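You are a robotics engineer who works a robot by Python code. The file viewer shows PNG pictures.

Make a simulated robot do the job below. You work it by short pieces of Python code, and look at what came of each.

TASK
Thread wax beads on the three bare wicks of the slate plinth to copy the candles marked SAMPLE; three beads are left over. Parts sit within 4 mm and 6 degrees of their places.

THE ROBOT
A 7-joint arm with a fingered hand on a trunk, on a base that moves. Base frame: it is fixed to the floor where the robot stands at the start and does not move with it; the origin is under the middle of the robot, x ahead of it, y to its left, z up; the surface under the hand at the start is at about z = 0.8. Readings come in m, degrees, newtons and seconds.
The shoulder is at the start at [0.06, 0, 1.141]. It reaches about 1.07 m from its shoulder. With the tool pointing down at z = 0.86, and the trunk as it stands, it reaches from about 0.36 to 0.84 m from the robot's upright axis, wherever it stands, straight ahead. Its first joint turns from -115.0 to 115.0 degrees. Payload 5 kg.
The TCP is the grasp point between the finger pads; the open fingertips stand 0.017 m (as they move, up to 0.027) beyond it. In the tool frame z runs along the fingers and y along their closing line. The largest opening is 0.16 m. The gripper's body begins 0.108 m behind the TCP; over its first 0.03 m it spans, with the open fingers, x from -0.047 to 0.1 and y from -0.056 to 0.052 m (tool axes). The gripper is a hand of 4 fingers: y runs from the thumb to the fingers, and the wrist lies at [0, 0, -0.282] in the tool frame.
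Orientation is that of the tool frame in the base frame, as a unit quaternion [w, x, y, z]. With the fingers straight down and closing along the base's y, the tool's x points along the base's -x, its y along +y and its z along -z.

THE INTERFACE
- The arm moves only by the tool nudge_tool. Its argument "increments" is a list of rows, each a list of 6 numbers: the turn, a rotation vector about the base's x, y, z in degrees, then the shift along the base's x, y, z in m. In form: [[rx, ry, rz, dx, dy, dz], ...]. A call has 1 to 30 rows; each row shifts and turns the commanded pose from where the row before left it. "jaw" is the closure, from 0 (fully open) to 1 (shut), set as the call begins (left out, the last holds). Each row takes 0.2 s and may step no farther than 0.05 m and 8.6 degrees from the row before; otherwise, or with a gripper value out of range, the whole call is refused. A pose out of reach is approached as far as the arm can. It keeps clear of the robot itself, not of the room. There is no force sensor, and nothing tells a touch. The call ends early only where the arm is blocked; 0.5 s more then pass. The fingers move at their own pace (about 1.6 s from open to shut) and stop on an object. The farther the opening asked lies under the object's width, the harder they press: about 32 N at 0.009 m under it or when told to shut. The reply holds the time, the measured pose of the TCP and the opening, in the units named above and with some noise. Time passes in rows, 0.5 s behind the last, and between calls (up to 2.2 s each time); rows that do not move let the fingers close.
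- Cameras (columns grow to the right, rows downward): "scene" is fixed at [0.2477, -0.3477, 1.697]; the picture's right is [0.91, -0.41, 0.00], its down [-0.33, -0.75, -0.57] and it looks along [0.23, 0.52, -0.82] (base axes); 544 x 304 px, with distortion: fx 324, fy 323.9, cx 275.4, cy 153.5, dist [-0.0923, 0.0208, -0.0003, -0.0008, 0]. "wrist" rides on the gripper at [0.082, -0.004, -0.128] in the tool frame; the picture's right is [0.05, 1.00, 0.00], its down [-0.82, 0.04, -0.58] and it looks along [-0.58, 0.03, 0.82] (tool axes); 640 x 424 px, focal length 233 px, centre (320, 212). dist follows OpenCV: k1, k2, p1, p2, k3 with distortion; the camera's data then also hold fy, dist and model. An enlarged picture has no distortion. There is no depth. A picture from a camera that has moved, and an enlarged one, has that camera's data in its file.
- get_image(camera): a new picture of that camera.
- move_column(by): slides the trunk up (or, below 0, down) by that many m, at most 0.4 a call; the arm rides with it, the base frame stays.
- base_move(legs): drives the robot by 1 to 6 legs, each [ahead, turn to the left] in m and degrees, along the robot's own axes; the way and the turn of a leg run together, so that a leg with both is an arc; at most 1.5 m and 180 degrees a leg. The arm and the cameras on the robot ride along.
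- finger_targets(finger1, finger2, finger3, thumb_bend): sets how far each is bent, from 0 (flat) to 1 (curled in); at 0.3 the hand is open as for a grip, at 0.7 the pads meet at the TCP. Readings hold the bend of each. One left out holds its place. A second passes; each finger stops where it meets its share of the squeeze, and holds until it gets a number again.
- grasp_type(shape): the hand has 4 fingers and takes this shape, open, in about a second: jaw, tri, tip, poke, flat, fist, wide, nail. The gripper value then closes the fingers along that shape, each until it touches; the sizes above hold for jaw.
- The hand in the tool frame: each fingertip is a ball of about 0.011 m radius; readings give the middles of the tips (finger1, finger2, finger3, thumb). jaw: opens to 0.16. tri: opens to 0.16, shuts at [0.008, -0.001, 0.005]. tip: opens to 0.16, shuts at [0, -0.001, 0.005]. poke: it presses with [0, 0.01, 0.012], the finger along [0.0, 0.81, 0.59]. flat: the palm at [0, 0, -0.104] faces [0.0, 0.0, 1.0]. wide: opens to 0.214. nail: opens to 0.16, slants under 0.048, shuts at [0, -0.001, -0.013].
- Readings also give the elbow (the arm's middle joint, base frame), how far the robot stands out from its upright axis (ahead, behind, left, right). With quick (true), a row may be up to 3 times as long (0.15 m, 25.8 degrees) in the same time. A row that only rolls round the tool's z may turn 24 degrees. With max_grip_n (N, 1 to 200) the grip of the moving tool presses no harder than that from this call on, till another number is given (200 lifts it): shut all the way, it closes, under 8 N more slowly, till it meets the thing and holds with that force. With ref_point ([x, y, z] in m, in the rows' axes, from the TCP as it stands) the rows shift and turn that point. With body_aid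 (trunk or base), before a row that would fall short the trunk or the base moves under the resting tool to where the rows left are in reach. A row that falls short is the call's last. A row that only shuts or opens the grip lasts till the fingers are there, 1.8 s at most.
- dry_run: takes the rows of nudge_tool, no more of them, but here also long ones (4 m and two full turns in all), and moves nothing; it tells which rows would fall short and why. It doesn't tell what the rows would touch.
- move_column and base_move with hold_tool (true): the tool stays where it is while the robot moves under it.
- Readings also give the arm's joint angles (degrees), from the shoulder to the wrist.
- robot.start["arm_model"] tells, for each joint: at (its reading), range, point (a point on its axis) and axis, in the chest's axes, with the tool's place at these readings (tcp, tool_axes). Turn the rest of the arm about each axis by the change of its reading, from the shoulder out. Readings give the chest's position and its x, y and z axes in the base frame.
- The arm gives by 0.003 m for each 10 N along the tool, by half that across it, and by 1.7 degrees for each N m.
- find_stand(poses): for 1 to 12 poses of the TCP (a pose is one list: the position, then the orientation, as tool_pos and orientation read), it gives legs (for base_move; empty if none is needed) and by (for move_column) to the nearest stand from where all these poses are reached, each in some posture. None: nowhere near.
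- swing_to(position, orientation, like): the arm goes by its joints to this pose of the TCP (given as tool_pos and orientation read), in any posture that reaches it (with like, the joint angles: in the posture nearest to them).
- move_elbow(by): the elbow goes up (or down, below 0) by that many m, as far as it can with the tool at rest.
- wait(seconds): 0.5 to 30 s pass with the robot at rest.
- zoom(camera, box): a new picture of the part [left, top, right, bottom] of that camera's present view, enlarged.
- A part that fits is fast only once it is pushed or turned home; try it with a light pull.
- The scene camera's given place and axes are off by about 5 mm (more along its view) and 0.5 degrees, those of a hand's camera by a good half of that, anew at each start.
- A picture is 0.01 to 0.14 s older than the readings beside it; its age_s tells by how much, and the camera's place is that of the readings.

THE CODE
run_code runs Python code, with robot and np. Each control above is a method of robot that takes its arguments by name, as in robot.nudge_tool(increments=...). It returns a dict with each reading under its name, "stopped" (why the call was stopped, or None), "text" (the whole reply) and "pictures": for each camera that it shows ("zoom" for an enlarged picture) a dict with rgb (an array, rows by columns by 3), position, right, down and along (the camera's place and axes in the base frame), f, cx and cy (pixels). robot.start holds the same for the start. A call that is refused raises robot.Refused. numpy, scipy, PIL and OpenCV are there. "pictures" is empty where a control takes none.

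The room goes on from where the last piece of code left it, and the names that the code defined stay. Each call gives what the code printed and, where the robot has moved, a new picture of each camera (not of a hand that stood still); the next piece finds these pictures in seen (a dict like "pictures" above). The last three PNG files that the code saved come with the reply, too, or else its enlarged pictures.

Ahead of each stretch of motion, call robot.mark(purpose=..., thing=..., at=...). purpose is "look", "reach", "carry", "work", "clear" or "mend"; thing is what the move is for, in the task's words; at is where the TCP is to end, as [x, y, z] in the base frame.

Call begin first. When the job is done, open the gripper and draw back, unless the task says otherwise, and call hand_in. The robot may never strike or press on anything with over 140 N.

Request:
begin()

```text
The code runs in /workdir/runs/start0.
time: 0.0
tool_pos: [0.5228, 0.334, 1.0331]
orientation: [0.0, 0.001, 1.0, 0.0]
gripper_width: 0.16
shape: jaw
bend: [0.3, 0.3, 0.3, 0.3]
fingertips: [[0.0303, 0.0905, 0.0073], [0.0002, 0.0903, 0.0068], [-0.0303, 0.0911, 0.0069], [-0.0001, -0.092, 0.0041]]
joint angles: [-23.2, 27.0, 16.5, 92.7, -28.5, 72.3, -67.9]
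elbow: [0.2512, 0.0904, 1.4681]
trunk travel left (down, up): [-0.75, 0.24]
robot x, y, heading: [0.0049, 0.0001, 0.0]
stands out: [0.582, 0.302, 0.435, 0.345]
chest position: [0.0003, 0.0, 1.1412]
chest axes: [[1.0, 0.0, 0.0], [0.0, 1.0, -0.0002], [0.0, 0.0002, 1.0]]
at 0 s; pictures: scene, wrist
```

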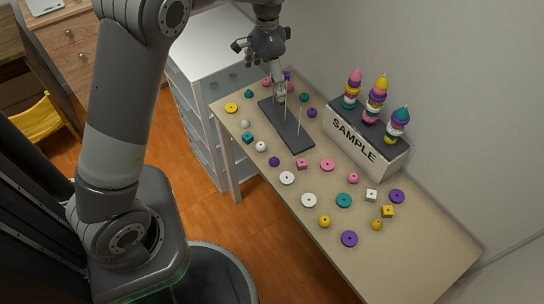

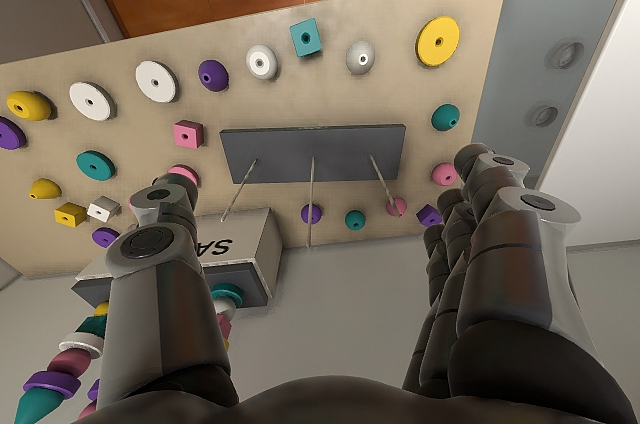

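```python
from PIL import Image
import cv2
print(robot.start.keys())
for k,v in robot.start['pictures'].items():
    print(k,{a:(b if a!='rgb' else b.shape) for a,b in v.items()})
print(robot.start['arm_model'])
r=robot.zoom(camera='scene',box=[325,55,425,155])
z=r['pictures']['zoom']; print({a:(b if a!='rgb' else b.shape) for a,b in z.items()})
Z={}
Z['s_samp']=z
Image.fromarray(z['rgb']).save('a.png')
r=robot.zoom(camera='scene',box=[215,60,335,180]); Z['s_pl']=r['pictures']['zoom']
Image.fromarray(Z['s_pl']['rgb']).save('b.png')
r=robot.zoom(camera='scene',box=[265,140,415,260]); Z['s_b']=r['pictures']['zoom']
Image.fromarray(Z['s_b']['rgb']).save('c.png')
```

```text
dict_keys(['stopped', 'text', 'time', 'tool_pos', 'orientation', 'gripper_width', 'shape', 'bend', 'fingertips', 'joint angles', 'elbow', 'trunk travel left (down, up)', 'robot x, y, heading', 'stands out', 'chest position', 'chest axes', 'pictures', 'arm_model'])
scene {'position': array([ 0.2477, -0.3477,  1.697 ]), 'right': array([ 0.9127, -0.4087,  0.    ]), 'down': array([-0.3345, -0.747 , -0.5745]), 'along': array([ 0.2348,  0.5244, -0.8185]), 'f': 324.0, 'cx': 275.4, 'cy': 153.5, 'fy': 323.9, 'dist': array([-0.0923,  0.0208, -0.0003, -0.0008,  0.    ]), 'model': 'radial', 'age_s': 0.036, 'rgb': (304, 544, 3)}
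wrist {'position': array([0.4405, 0.3289, 1.1601]), 'right': array([-0.0517,  0.9987, -0.    ]), 'down': array([0.8156, 0.0423, 0.5771]), 'along': array([ 0.5763,  0.0298, -0.8167]), 'f': 232.7, 'cx': 320.0, 'cy': 212.0, 'age_s': 0.04, 'rgb': (424, 640, 3)}
{'at': [-23.24, 27.05, 16.53, 92.74, -28.54, 72.29, -67.94], 'range': [[-112.0, 112.0], [-18.0, 155.0], [-147.0, 147.0], [2.0, 147.0], [-164.0, 164.0], [-164.0, 164.0], [-172.0, 172.0]], 'point': [[0.0599, -0.0002, -0.0999], [0.0599, -0.0002, 0.0001], [0.1084, 0.0206, 0.1034], [0.2482, 0.0928, 0.3274], [0.3479, 0.1752, 0.3016], [0.5221, 0.3327, 0.1739], [0.5221, 0.3327, 0.1039]], 'axis': [[0.0, 0.0002, -1.0], [-0.3946, 0.9188, 0.0001], [0.4178, 0.1793, 0.8907], [-0.6112, 0.7808, 0.1295], [0.6515, 0.5892, -0.478], [-0.325, 0.8027, -0.5], [0.0002, 0.0003, -1.0]], 'slides': [False, False, False, False, False, False, False], 'tcp': [0.5221, 0.3328, -0.1079], 'tool_axes': [[-1.0, 0.0001, -0.0002], [0.0001, 1.0, 0.0003], [0.0002, 0.0003, -1.0]]}
{'position': array([ 0.2477, -0.3477,  1.697 ]), 'right': array([ 0.9127, -0.4087,  0.    ]), 'down': array([-0.3345, -0.747 , -0.5745]), 'along': array([ 0.2348,  0.5244, -0.8185]), 'f': 966.5, 'cx': -32.0, 'cy': 302.4, 'age_s': 0.036, 'rgb': (307, 544, 3)}
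at 0 s; pictures: a.png, b.png, c.png
```

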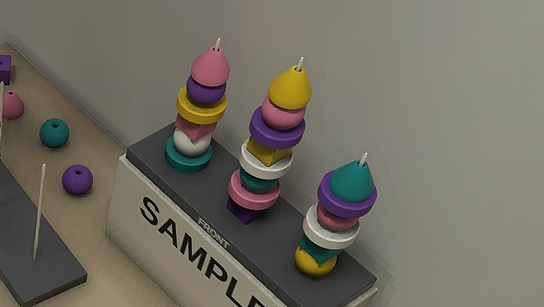

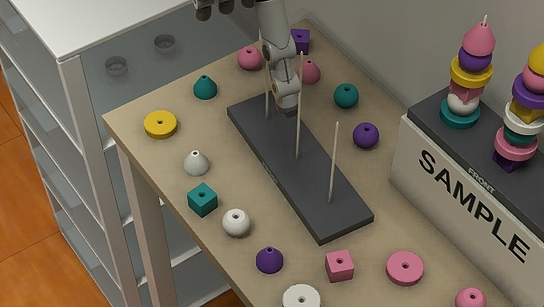

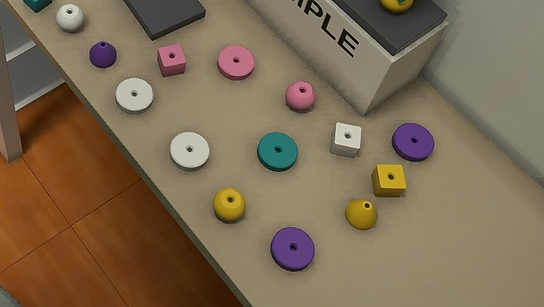

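```python
def zz(cam,box,name=None,scale=2):
    r=robot.zoom(camera=cam,box=box); z=r['pictures']['zoom']
    if name:
        im=Image.fromarray(z['rgb']); im=im.resize((im.width*scale,im.height*scale),Image.LANCZOS); im.save(name)
    return z
Z['s1']=zz('scene',[320,60,410,111],'a.png')
Z['s2']=zz('scene',[320,85,410,136],'b.png')
Z['s3']=zz('scene',[345,100,435,151],'c.png')
```

```text
at 0 s; pictures: a.png, b.png, c.png
```

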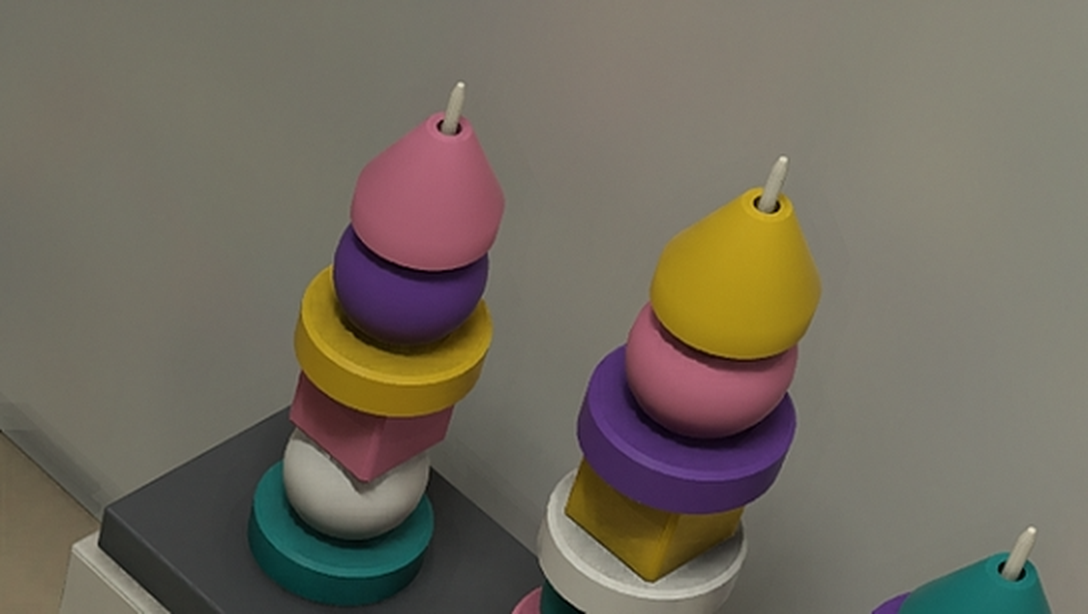

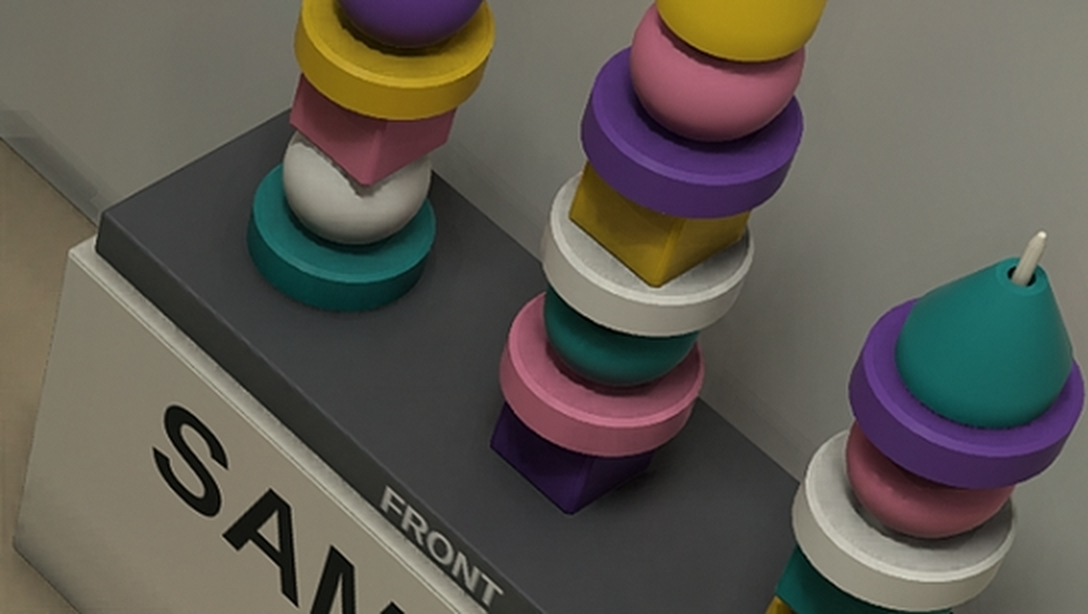

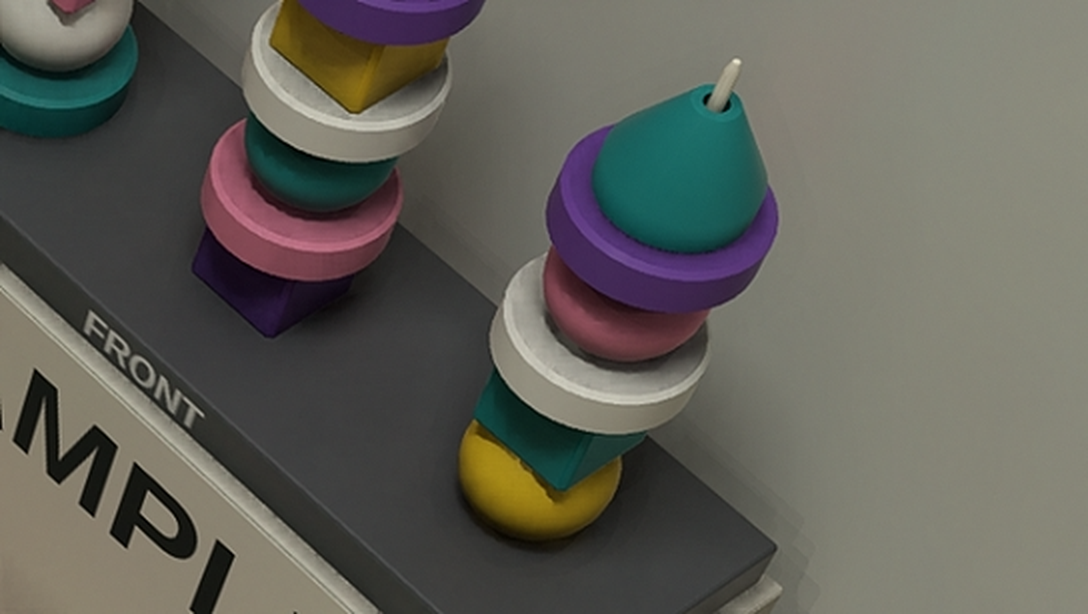

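```python
Z['p1']=zz('scene',[245,85,335,136],'a.png')
Z['p2']=zz('scene',[245,110,335,161],'b.png')
Z['w1']=zz('wrist',[200,105,430,257],'c.png')
print({a:(b if a!='rgb' else b.shape) for a,b in Z['w1'].items()})
print({a:(b if a!='rgb' else b.shape) for a,b in Z['p1'].items()})
```

```text
{'position': array([0.4405, 0.3289, 1.1601]), 'right': array([-0.0517,  0.9987, -0.    ]), 'down': array([0.8156, 0.0423, 0.5771]), 'along': array([ 0.5763,  0.0298, -0.8167]), 'f': 647.5, 'cx': 333.9, 'cy': 298.3, 'age_s': 0.04, 'rgb': (424, 640, 3)}
{'position': array([ 0.2477, -0.3477,  1.697 ]), 'right': array([ 0.9127, -0.4087,  0.    ]), 'down': array([-0.3345, -0.747 , -0.5745]), 'along': array([ 0.2348,  0.5244, -0.8185]), 'f': 1931.4, 'cx': 183.9, 'cy': 411.6, 'age_s': 0.036, 'rgb': (307, 544, 3)}
at 0 s; pictures: a.png, b.png, c.png
```

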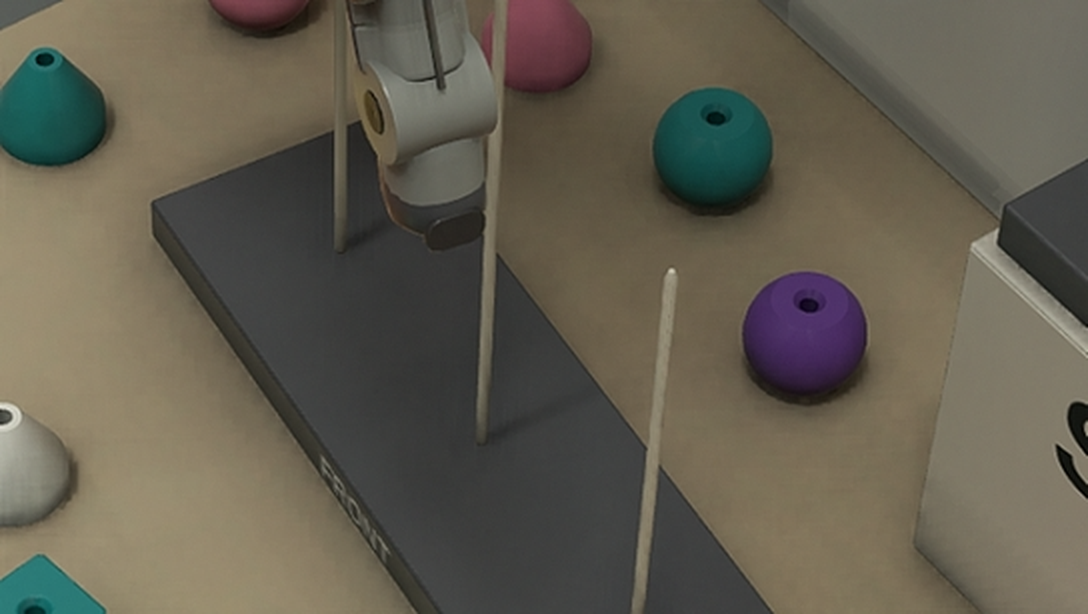

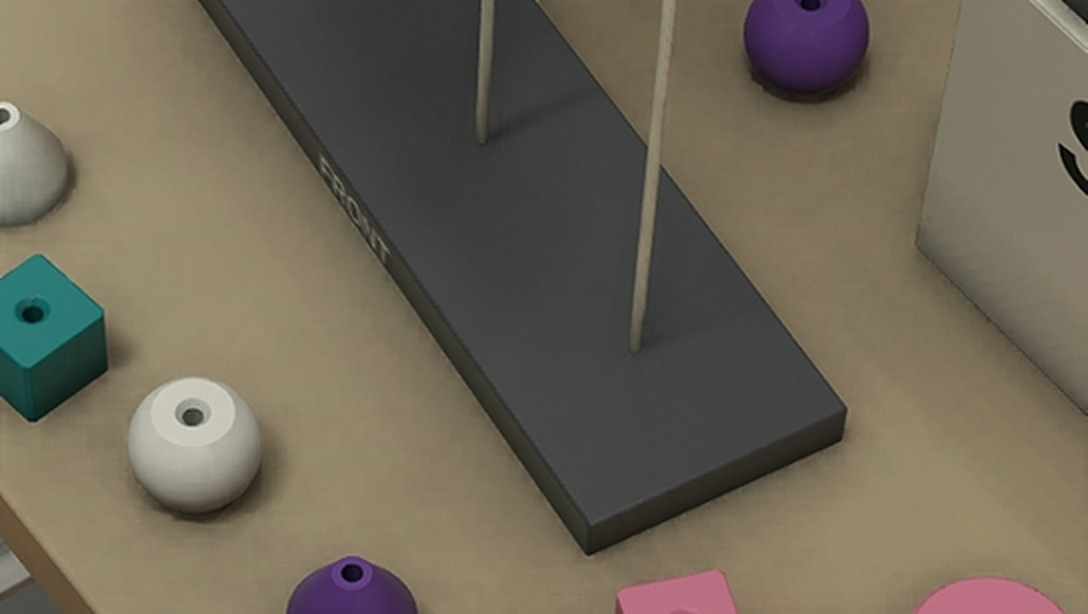

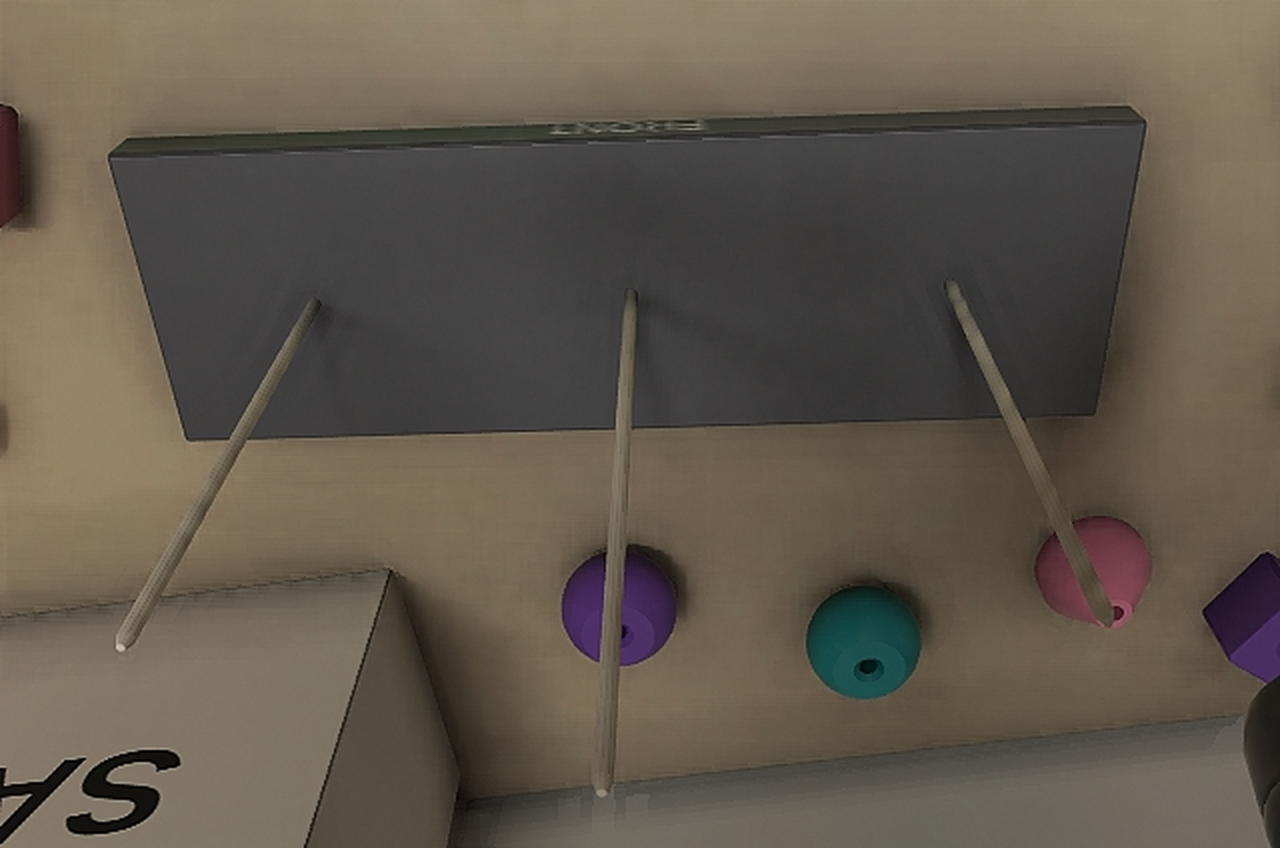

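```python
Z['w2']=zz('wrist',[280,5,480,137],'a.png')
Z['w3']=zz('wrist',[110,40,290,160],'b.png')
Z['w4']=zz('wrist',[0,70,240,250],'c.png')
```

```text
at 0 s; pictures: a.png, b.png, c.png
```

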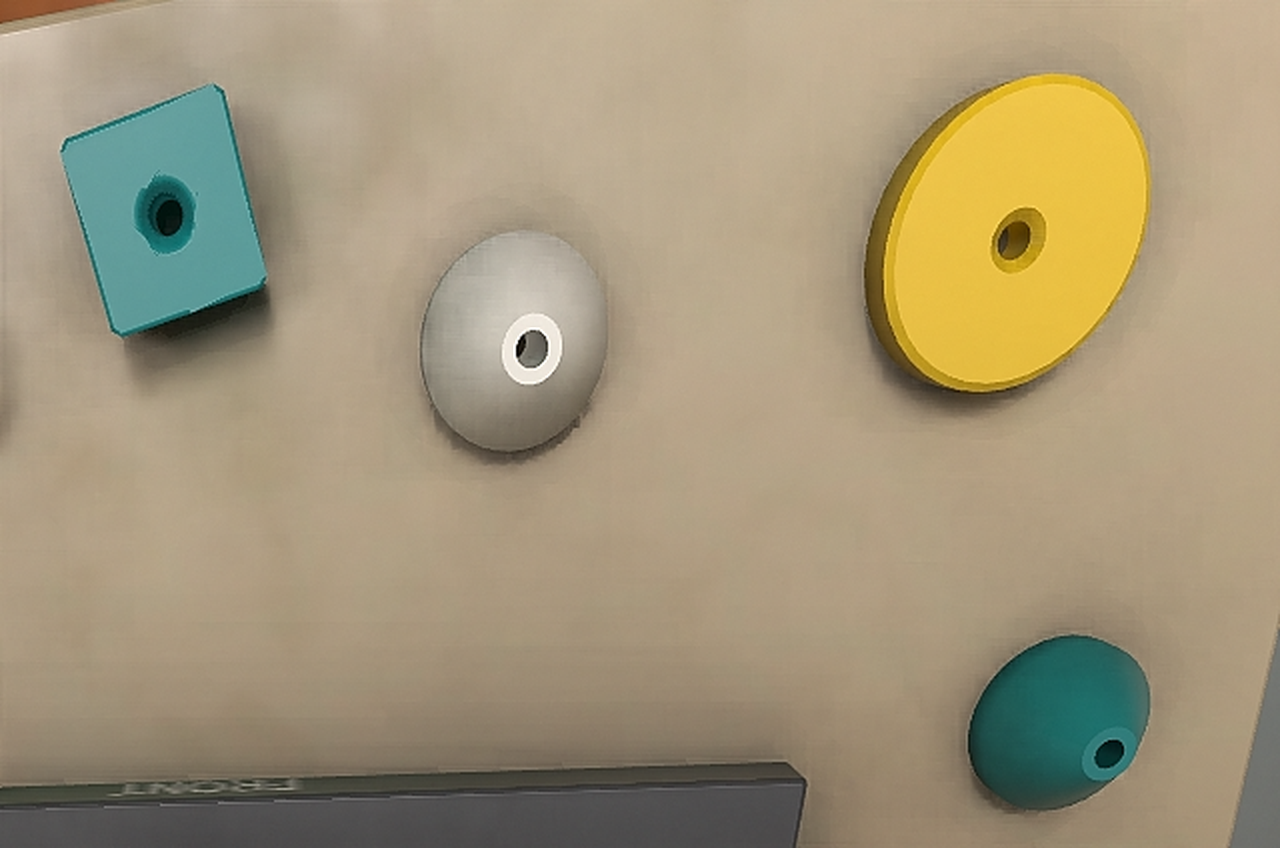

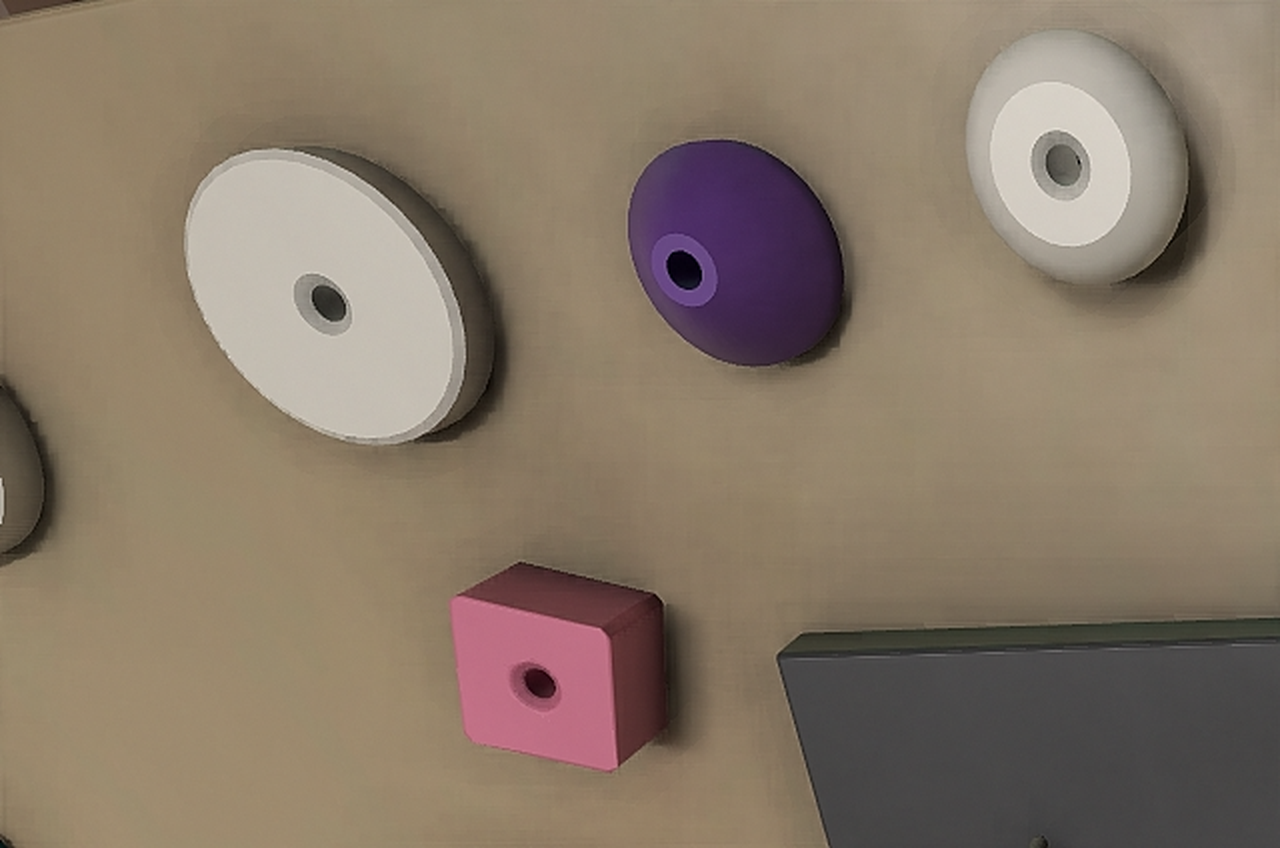

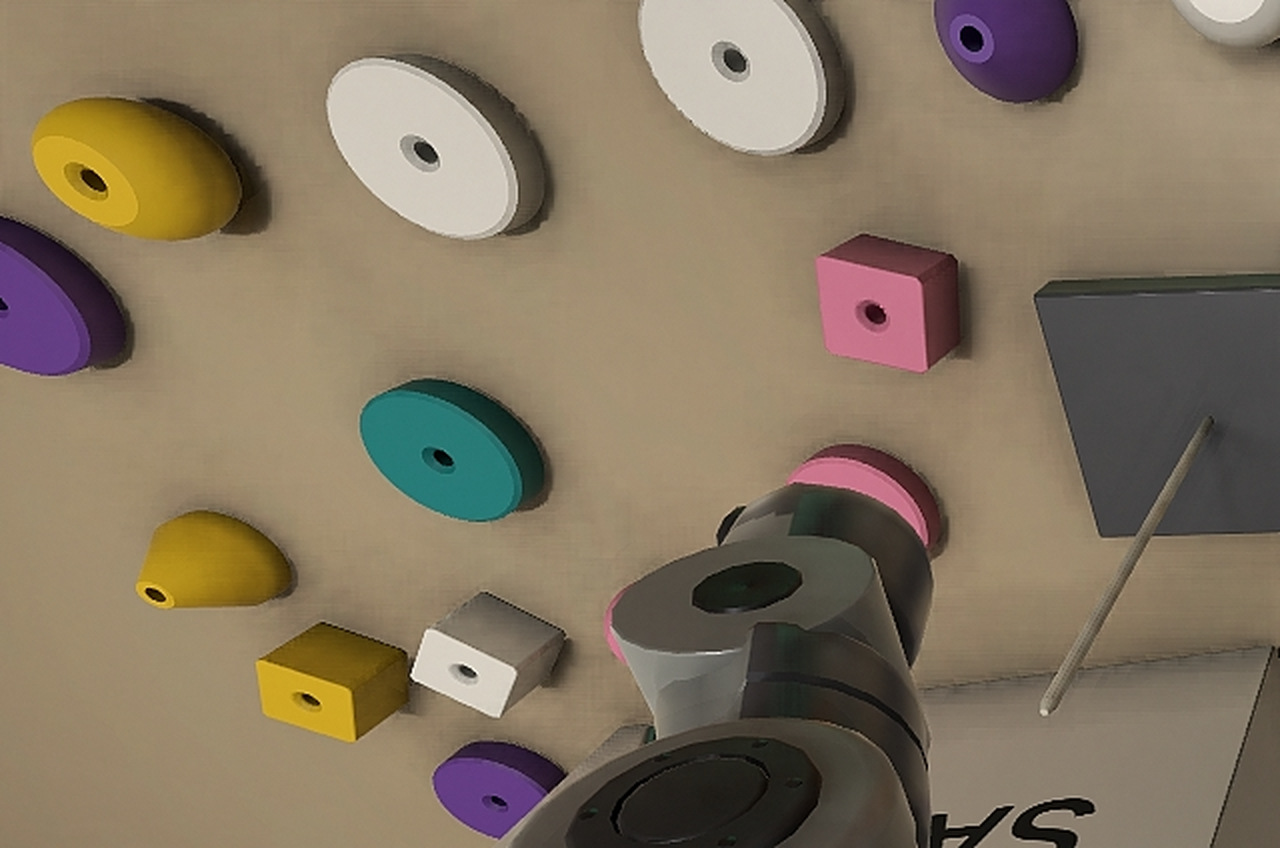

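```python
Z['h1']=zz('scene',[190,0,370,110],'a.png')
Z['p3']=zz('scene',[215,62,305,113],'b.png')
Z['p4']=zz('scene',[215,98,305,149],'c.png')
```

```text
at 0 s; pictures: a.png, b.png, c.png
```

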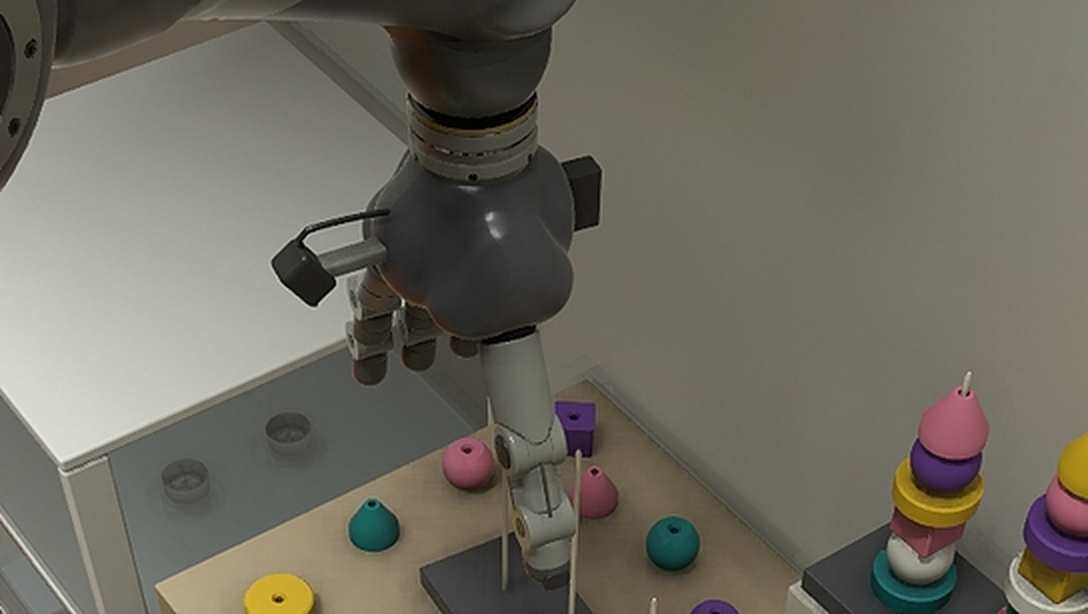

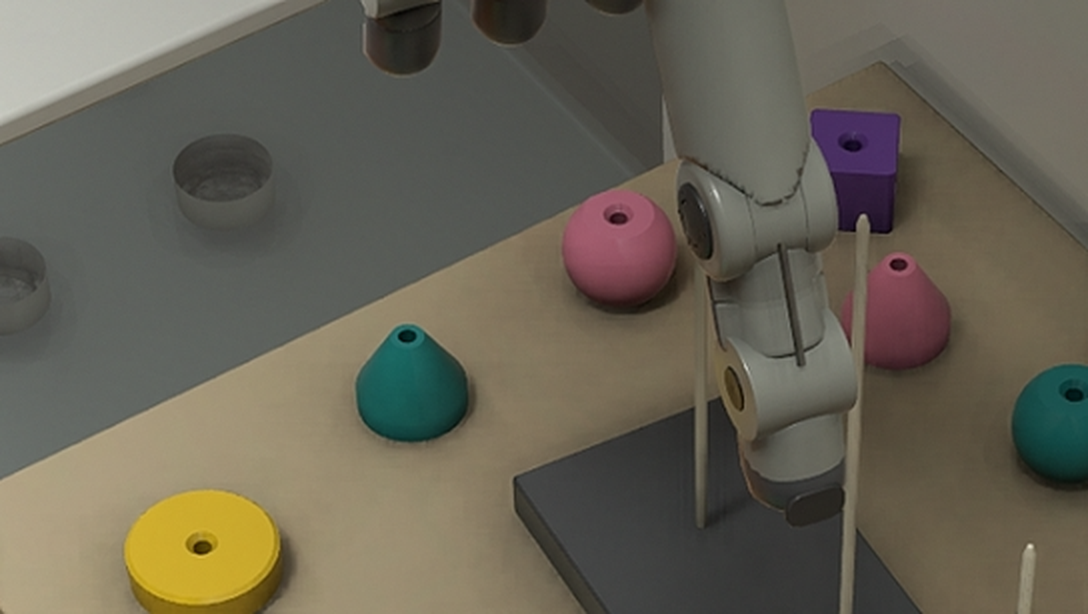

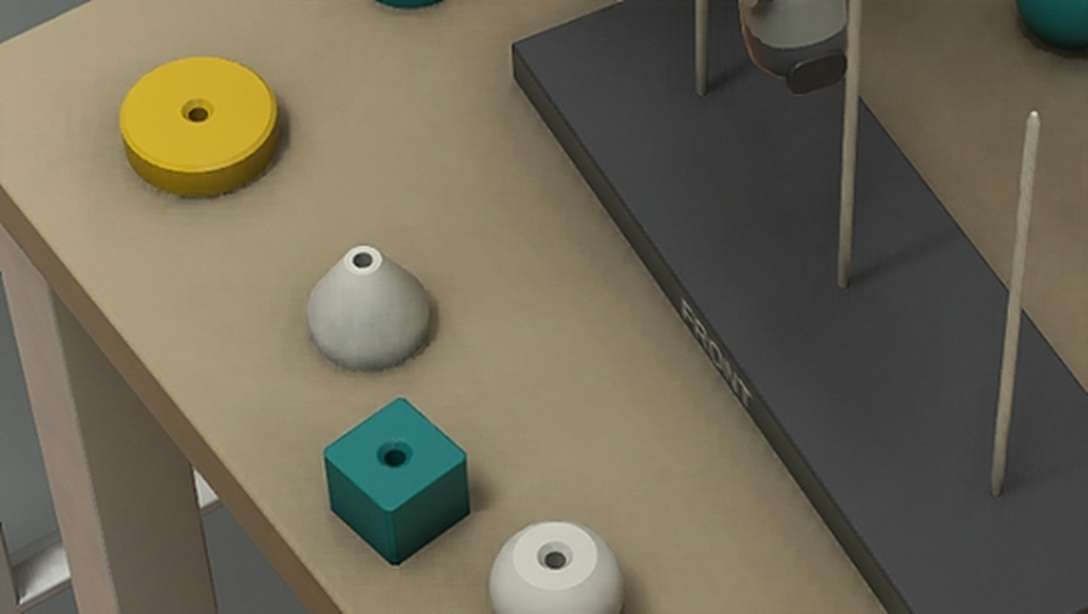

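```python
Z['p5']=zz('scene',[272,150,362,201],'a.png')
Z['p6']=zz('scene',[325,168,415,219],'b.png')
Z['p7']=zz('scene',[298,195,392,250],'c.png')
```

```text
at 0 s; pictures: a.png, b.png, c.png
```

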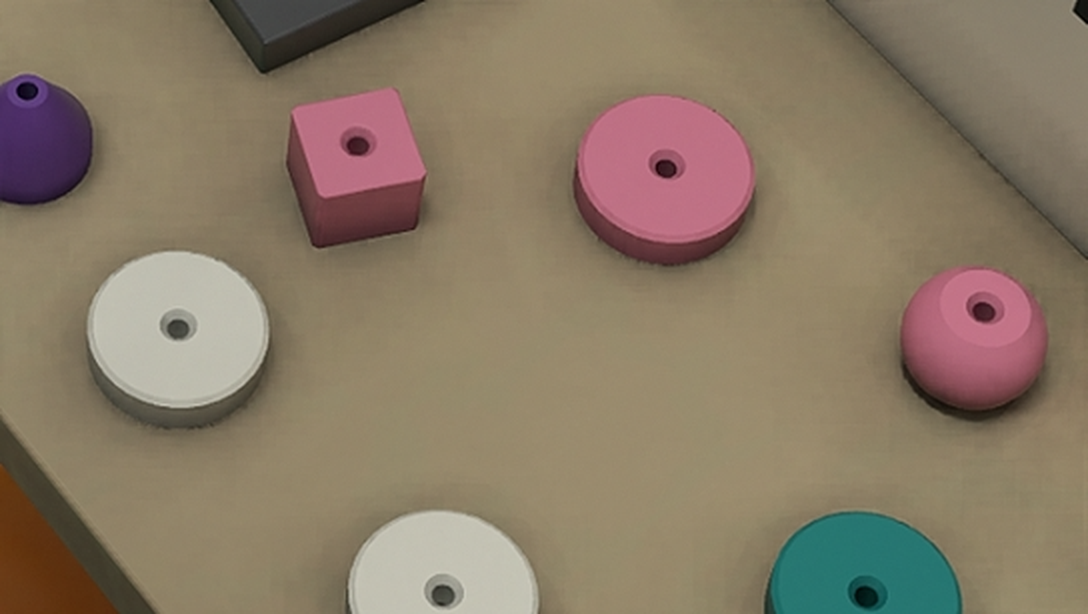

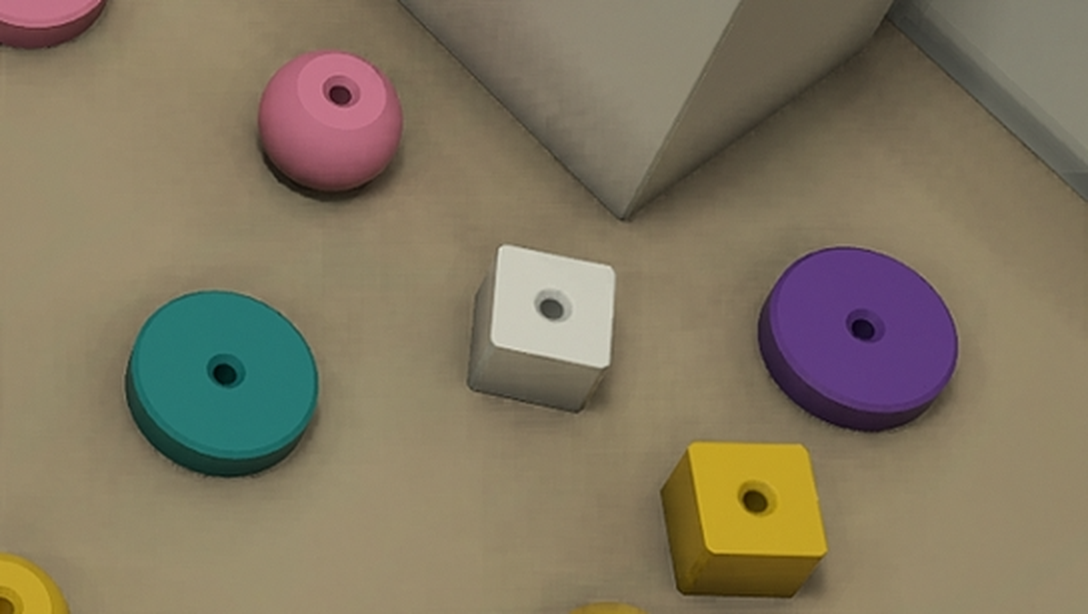

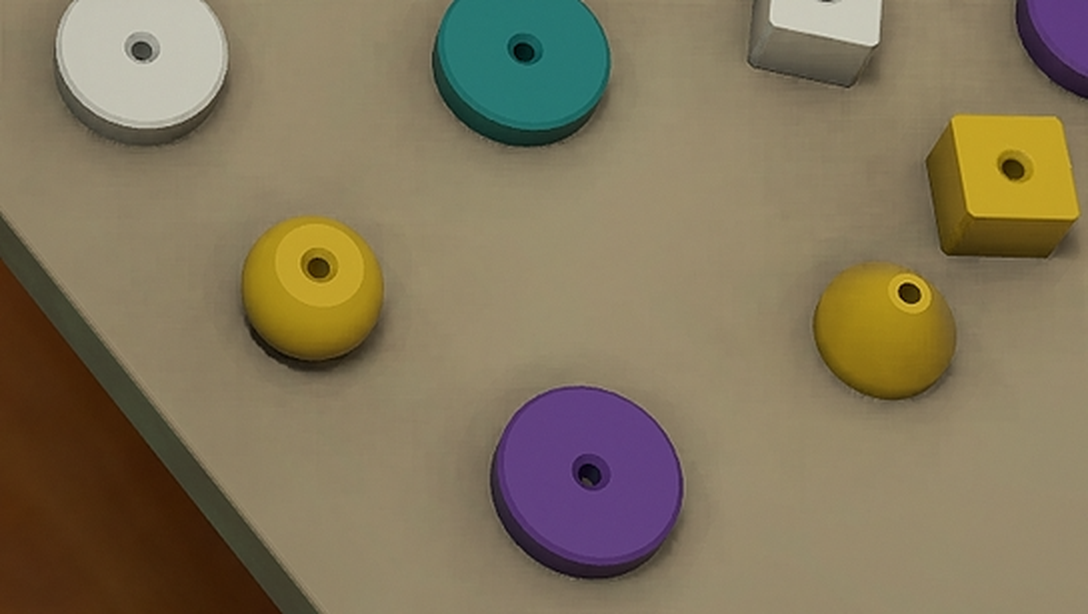

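```python
from scipy.spatial.transform import Rotation as Rot
from scipy.optimize import least_squares
np.set_printoptions(precision=4,suppress=True,linewidth=160)
def Rc(z):
    M=np.array([z['right'],z['down'],z['along']],float).T
    U,_,Vt=np.linalg.svd(M); return U@Vt
def nrm(z,u,v,s=2):
    return np.array([((u+0.5)/s-z['cx'])/z['f'],((v+0.5)/s-z['cy'])/z['f']])
obs0={
'w1':{'Rb':(316,301),'Mb':(631,293),'Lb':(951,284),'Rt':(121,649),'Mt':(602,794),'Lt':(1108,624),'pFR':(109,157),'pFL':(1145,122),'pBR':(187,439),'pBL':(1096,414),'ball_purple':(622,634),'ball_teal':(869,669),'cone_pink':(1117,612),'boxFL':(390,569),'pFRb':(128,138),'pFLb':(1129,106)},
'w2':{'cube_teal':(165,214),'cone_white':(532,349),'disc_yellow':(1018,240),'cone_teal':(1109,754)},
'w3':{'disc_white1':(323,304),'cone_purple':(684,270),'ball_white':(1060,165),'cube_pink':(535,686)},
'w4':{'disc_white2':(420,152),'ball_yellow':(86,181),'disc_teal':(438,459),'cone_yellow':(155,595),'cube_yellow':(307,699),'cube_white':(463,671),'disc_purple2':(495,801)},
'p1':{'Lb':(341,250),'Mb':(482,441),'Rt':(671,269),'ball_teal':(715,114),'ball_purple':(809,301),'pFL':(152,203),'pFLb':(153,235),'boxFL':(915,545)},
'p2':{'Rb':(635,349),'pFR':(589,524),'pFRb':(589,555),'pBR':(846,408),'ball_white':(192,413),'cone_purple':(352,572)},
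'p3':{'Mt':(863,216),'ball_pink1':(618,214),'cube_purple':(852,141),'cone_pink':(898,264),'cone_teal':(407,335)},
'p4':{'cone_white':(363,260),'cube_teal':(394,454),'disc_yellow':(198,111)},
'p5':{'cube_pink':(358,142),'disc_pink':(666,165),'disc_white1':(178,325),'ball_pink2':(985,308),'disc_white2':(443,591)},
'p6':{'disc_teal':(225,370),'cube_white':(553,305),'disc_purple2':(865,326),'cube_yellow':(757,498),'boxFR':(624,219)},
'p7':{'ball_yellow':(319,264),'cone_yellow':(909,293),'disc_purple1':(591,472)},
}
def tri(rays):
    A=np.zeros((3,3));b=np.zeros(3)
    for o,d in rays:
        d=d/np.linalg.norm(d);P=np.eye(3)-np.outer(d,d);A+=P;b+=P@o
    p=np.linalg.solve(A,b)
    return p,[np.linalg.norm(np.cross(p-o,d/np.linalg.norm(d))) for o,d in rays]
rays={}
for k,o in obs0.items():
    z=Z[k]
    for n,(u,v) in o.items():
        rays.setdefault(n,[]).append((np.array(z['position']),Rc(z)@np.r_[nrm(z,u,v),1]))
for n,rr in sorted(rays.items()):
    if len(rr)>1:
        p,e=tri(rr);print(n,p,np.round(np.array(e)*1000,1))
```

```text
Lb [0.5762 0.4143 0.8196] [4.1 4.1]
Mb [0.5832 0.3261 0.8196] [4. 4.]
Mt [0.5865 0.327  1.0132] [3.1 3.1]
Rb [0.5904 0.2383 0.8184] [3.8 3.8]
Rt [0.5918 0.2378 0.9752] [3.3 3.3]
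ball_purple [0.6945 0.3281 0.8284] [3.5 3.5]
ball_teal [0.7045 0.4098 0.8287] [3.7 3.7]
ball_white [0.4625 0.258  0.8362] [3.2 3.2]
ball_yellow [ 0.5287 -0.063   0.8333] [2.7 2.7]
boxFL [0.6909 0.2493 0.8023] [3.5 3.5]
cone_pink [0.6801 0.4872 0.8254] [4. 4.]
cone_purple [0.4814 0.1916 0.8351] [3.3 3.3]
cone_teal [0.5151 0.5056 0.846 ] [4. 4.]
cone_white [0.4522 0.378  0.8404] [3.3 3.3]
cone_yellow [ 0.6671 -0.1336  0.8325] [2. 2.]
cube_pink [0.5573 0.1427 0.8293] [3.1 3.1]
cube_teal [0.4358 0.3117 0.8345] [3.1 3.1]
cube_white [ 0.6997 -0.0478  0.8278] [2.8 2.8]
cube_yellow [ 0.7161 -0.1138  0.8275] [2.5 2.5]
disc_purple2 [ 0.7774 -0.0818  0.8153] [2.4 2.4]
disc_teal [ 0.618  -0.0248  0.8167] [2.7 2.7]
disc_white1 [0.492  0.1172 0.8181] [3. 3.]
disc_white2 [0.52   0.0194 0.8175] [2.9 2.9]
disc_yellow [0.4311 0.4634 0.8305] [2.8 2.8]
pBR [0.636  0.1952 0.8179] [3.4 3.4]
pFL [0.5291 0.4538 0.824 ] [4. 4.]
pFLb [0.5287 0.4536 0.8102] [3.9 3.9]
pFR [0.5521 0.1887 0.8194] [3.1 3.1]
pFRb [0.5522 0.1885 0.8042] [3.7 3.7]
at 0 s; pictures: none, as the robot has not moved
```

```python
CAL={'scene':np.zeros(6),'wrist':np.zeros(6)}
def camname(z): return 'scene' if abs(z['position'][2]-1.697)<1e-3 else 'wrist'
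def pose(z,cal=None):
    c=(cal or CAL)[camname(z)]; R=Rc(z)
    return np.array(z['position'])+R@c[:3], R@Rot.from_rotvec(c[3:]).as_matrix()
def proj(z,P,cal=None):
    o,R=pose(z,cal); q=(np.atleast_2d(P)-o)@R; n=q[:,:2]/q[:,2:]
    if 'dist' in z:
        k1,k2,p1,p2,k3=z['dist']; x,y=n.T; r2=x*x+y*y; s=1+k1*r2+k2*r2**2
        n=np.c_[x*s+2*p1*x*y+p2*(r2+2*x*x),y*s+p1*(r2+2*y*y)+2*p2*x*y]
    return n*z['f']+[z['cx']-0.5,z['cy']-0.5]   # array index coordinates
def ray(z,u,v,s=2):
    o,R=pose(z); return o,R@np.r_[nrm(z,u,v,s),1]
def onz(z,u,v,h,s=2):
    o,d=ray(z,u,v,s); return o+d*(h-o[2])/d[2]
OBS=[]
for k,o in obs0.items():
    for n,(u,v) in o.items(): OBS.append((Z[k],n,np.array([(u+.5)/2-.5,(v+.5)/2-.5]),0.7))
def hclass(n):
    if n.split('_')[0] in('ball','cone','cube','disc'): return n.split('_')[0]
    if n in('Lb','Mb','Rb','pFR','pFL','pBR','pBL'): return 'pl'
    if n in('pFRb','pFLb','boxFL','boxFR'): return 'table'
    if n in('Lt','Rt'): return 'tLR'
    return n
def BA(OBS,verbose=True):
    names=sorted({o[1] for o in OBS}); cls=sorted({hclass(n) for n in names})
    xyn=[n for n in names if n not in('Lt','Mt','Rt','pFRb','pFLb')]
    par={'Lt':'Lb','Mt':'Mb','Rt':'Rb','pFRb':'pFR','pFLb':'pFL'}
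    def unpack(x):
        cal={'scene':x[:6],'wrist':x[6:12]}; H=dict(zip(cls,x[12:12+len(cls)])); xy=dict(zip(xyn,x[12+len(cls):].reshape(-1,2)))
        return cal,H,{n:np.r_[xy[par.get(n,n)],H[hclass(n)]] for n in names}
    h0={'ball':.833,'cone':.835,'cube':.83,'disc':.817,'pl':.818,'table':.803,'tLR':.975,'Mt':1.013}
    x0=np.r_[np.zeros(12),[h0[c] for c in cls]]
    for n in xyn:
        z,_,uv,_=[o for o in OBS if o[1]==n][0]; x0=np.r_[x0,onz(z,*uv,h0[hclass(n)],1)[:2]]
    sig=np.r_[.004,.004,.007,[np.radians(.4)]*3,.0025,.0025,.003,[np.radians(.25)]*3]
    def f(x):
        cal,H,P=unpack(x)
        return np.r_[np.concatenate([(proj(z,P[n],cal)[0]-uv)/s for z,n,uv,s in OBS]),x[:12]/sig]
    s=least_squares(f,x0,loss='soft_l1',x_scale=1e-3)
    cal,H,P=unpack(s.x)
    if verbose:
        r=s.fun[:-12].reshape(-1,2)
        print('rms',np.sqrt((r**2).mean()),[(camname(o[0]),o[1],np.round(e,1)) for o,e in zip(OBS,r) if np.abs(e).max()>2])
        for k,c in cal.items(): print(k,c[:3]*1000,np.degrees(c[3:]))
        C=np.linalg.inv(s.jac.T@s.jac); print('sd',np.sqrt(np.diag(C))[:12+len(cls)]*1000)
        print(H)
    return cal,H,P
CAL,H,P=BA(OBS)
for n,p in P.items(): print(n,p)
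```

```text
rms 0.36292046819157847 []
scene [-2.9847  0.4304 -0.4334] [-0.1738 -0.0233 -0.3595]
wrist [-0.2771  0.811   0.7147] [-0.1901  0.0251 -0.014 ]
sd [3.3982 2.866  6.456  1.5242 2.3462 3.1123 2.4211 2.4183 2.896  1.5054 2.2504 3.0076 3.1434 4.1076 4.1096 4.1337 4.2037 4.2077 3.3108 4.3188]
{'Mt': np.float64(1.0151078769202986), 'ball': np.float64(0.8316186951660407), 'cone': np.float64(0.8319025000830607), 'cube': np.float64(0.8276264166027499), 'disc': np.float64(0.8156274651842981), 'pl': np.float64(0.8172989546462942), 'tLR': np.float64(0.9753675686473219), 'table': np.float64(0.8024739957896491)}
Lb [0.5749 0.4142 0.8173]
Lt [0.5749 0.4142 0.9754]
Mb [0.5824 0.326  0.8173]
Mt [0.5824 0.326  1.0151]
Rb [0.5895 0.2379 0.8173]
Rt [0.5895 0.2379 0.9754]
ball_pink1 [0.6    0.5398 0.8316]
ball_pink2 [0.6817 0.0279 0.8316]
ball_purple [0.6906 0.3267 0.8316]
ball_teal [0.7003 0.4078 0.8316]
ball_white [0.4618 0.2577 0.8316]
ball_yellow [ 0.5288 -0.0639  0.8316]
boxFL [0.6892 0.2492 0.8025]
boxFR [ 0.745  -0.0245  0.8025]
cone_pink [0.6737 0.4819 0.8319]
cone_purple [0.4807 0.1909 0.8319]
cone_teal [0.5164 0.5143 0.8319]
cone_white [0.4514 0.3803 0.8319]
cone_yellow [ 0.6672 -0.1336  0.8319]
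cube_pink [0.5568 0.1422 0.8276]
cube_purple [0.6871 0.5452 0.8276]
cube_teal [0.4348 0.3122 0.8276]
cube_white [ 0.6996 -0.0475  0.8276]
cube_yellow [ 0.7161 -0.1134  0.8276]
disc_pink [0.6344 0.1086 0.8156]
disc_purple1 [ 0.5709 -0.1378  0.8156]
disc_purple2 [ 0.777  -0.0811  0.8156]
disc_teal [ 0.6179 -0.0251  0.8156]
disc_white1 [0.4916 0.1163 0.8156]
disc_white2 [0.5199 0.0185 0.8156]
disc_yellow [0.4302 0.4708 0.8156]
pBL [0.6126 0.4644 0.8173]
pBR [0.635  0.1951 0.8173]
pFL [0.5289 0.4566 0.8173]
pFLb [0.5289 0.4566 0.8025]
pFR [0.5516 0.1882 0.8173]
pFRb [0.5516 0.1882 0.8025]
at 0 s; pictures: none, as the robot has not moved
```

```python
def d2(z,pts,h): return np.array([onz(z,u,v,h) for u,v in pts])
def sq(z,pts,h,name):
    p=d2(z,pts,h); e=np.roll(p,-1,0)-p
    print(name,np.linalg.norm(e,axis=1)*1000,(np.degrees(np.arctan2(e[:,1],e[:,0]))+45)%90-45)
sq(Z['w2'],[(59,142),(221,82),(268,286),(114,339)],H['cube'],'teal')
sq(Z['w3'],[(450,594),(609,628),(617,772),(466,742)],H['cube'],'pink')
sq(Z['p5'],[(290,106),(397,87),(428,178),(320,199)],H['cube'],'pink')
sq(Z['p6'],[(688,443),(806,444),(828,556),(707,554)],H['cube'],'yellow')
sq(Z['p6'],[(499,243),(615,265),(610,368),(490,344)],H['cube'],'white')
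sq(Z['p3'],[(811,110),(901,114),(898,174),(806,170)],H['cube'],'purple')
print('row angle',np.degrees(np.arctan2(*(P['Lb']-P['Rb'])[[1,0]]))-90,np.degrees(np.arctan2(*(P['pFL']-P['pFR'])[[1,0]]))-90)
# radii
for nm,z,pts,c,h in [('disc',Z['w2'],[(1151,190),(1055,74),(980,391)],'disc_yellow',H['disc']-.001),('disc top',Z['w2'],[(1145,190),(1055,82),(980,383),(891,290)],'disc_yellow',H['disc']),
   ('csk',Z['w2'],[(1046,235),(1022,207),(1014,273),(991,245)],'disc_yellow',H['disc']),('hole',Z['w2'],[(515,350),(548,348),(532,329),(532,368)],'cone_white',H['cone']),('conetop',Z['w2'],[(502,350),(562,346),(534,313),(530,385)],'cone_white',H['cone']),
   ('balltop',Z['w3'],[(990,155),(1131,175),(1052,82),(1070,246)],'ball_white',H['ball']),('ball',Z['w3'],[(966,135),(1189,175),(1060,29),(1098,286)],'ball_white',H['ball']-.0145),('cone',Z['w2'],[(421,350),(607,320),(525,231),(508,452)],'cone_white',H['table']+.008)]:
    print(nm,np.linalg.norm(d2(z,pts,h)[:,:2]-P[c][:2],axis=1)*1000)
# table corners, etc.
S0=robot.start['pictures']['scene']
print('table back left',onz(Z['p3'],880,62,H['table']),'front left',onz(Z['h1'],156,583,H['table']))
print('back edge',onz(Z['p6'],1088,200,H['table']),onz(Z['p6'],890,20,H['table']),onz(Z['p1'],1000,220,H['table']))
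Z['o1']=zz('scene',[310,60,430,190],'a.png')
Z['o2']=zz('scene',[140,0,320,130],'b.png')
Z['o3']=zz('wrist',[400,0,640,260],'c.png')
```

```text
teal [29.5747 29.8871 29.7464 29.8469] [18.847  18.9437 18.7691 18.6143]
pink [29.7898 30.2628 29.8251 30.4186] [ -9.6282 -11.2071  -9.3305 -11.2649]
pink [29.9885 30.1835 29.9345 30.6377] [-11.7096 -10.8913 -10.8417 -10.7961]
yellow [29.6693 30.3179 29.8232 30.064 ] [-24.2566 -25.5515 -24.7519 -25.8537]
white [29.7424 30.3616 30.2601 30.1228] [-36.2588 -36.4386 -36.7225 -37.423 ]
purple [30.3015 29.5978 30.567  29.6646] [-27.3765 -27.2234 -27.2523 -27.7365]
row angle 4.744093586893541 4.831310385804514
disc [23.9272 23.9032 23.9951]
disc top [22.4182 22.7292 22.621  23.1527]
csk [5.0475 4.9867 5.0871 4.8977]
hole [3.1219 2.9366 3.0965 2.9524]
conetop [5.5179 5.4957 5.5071 5.61  ]
balltop [11.6355 11.8707 11.5009 11.8306]
ball [19.2627 19.4892 18.6576 19.417 ]
cone [18.4812 17.8524 17.8742 18.315 ]
table back left [0.726  0.6041 0.8025] front left [0.3591 0.5309 0.8025]
back edge [ 0.8631 -0.07    0.8025] [ 0.8488 -0.0012  0.8025] [0.7771 0.3552 0.8025]
at 0 s; pictures: a.png, b.png, c.png
```

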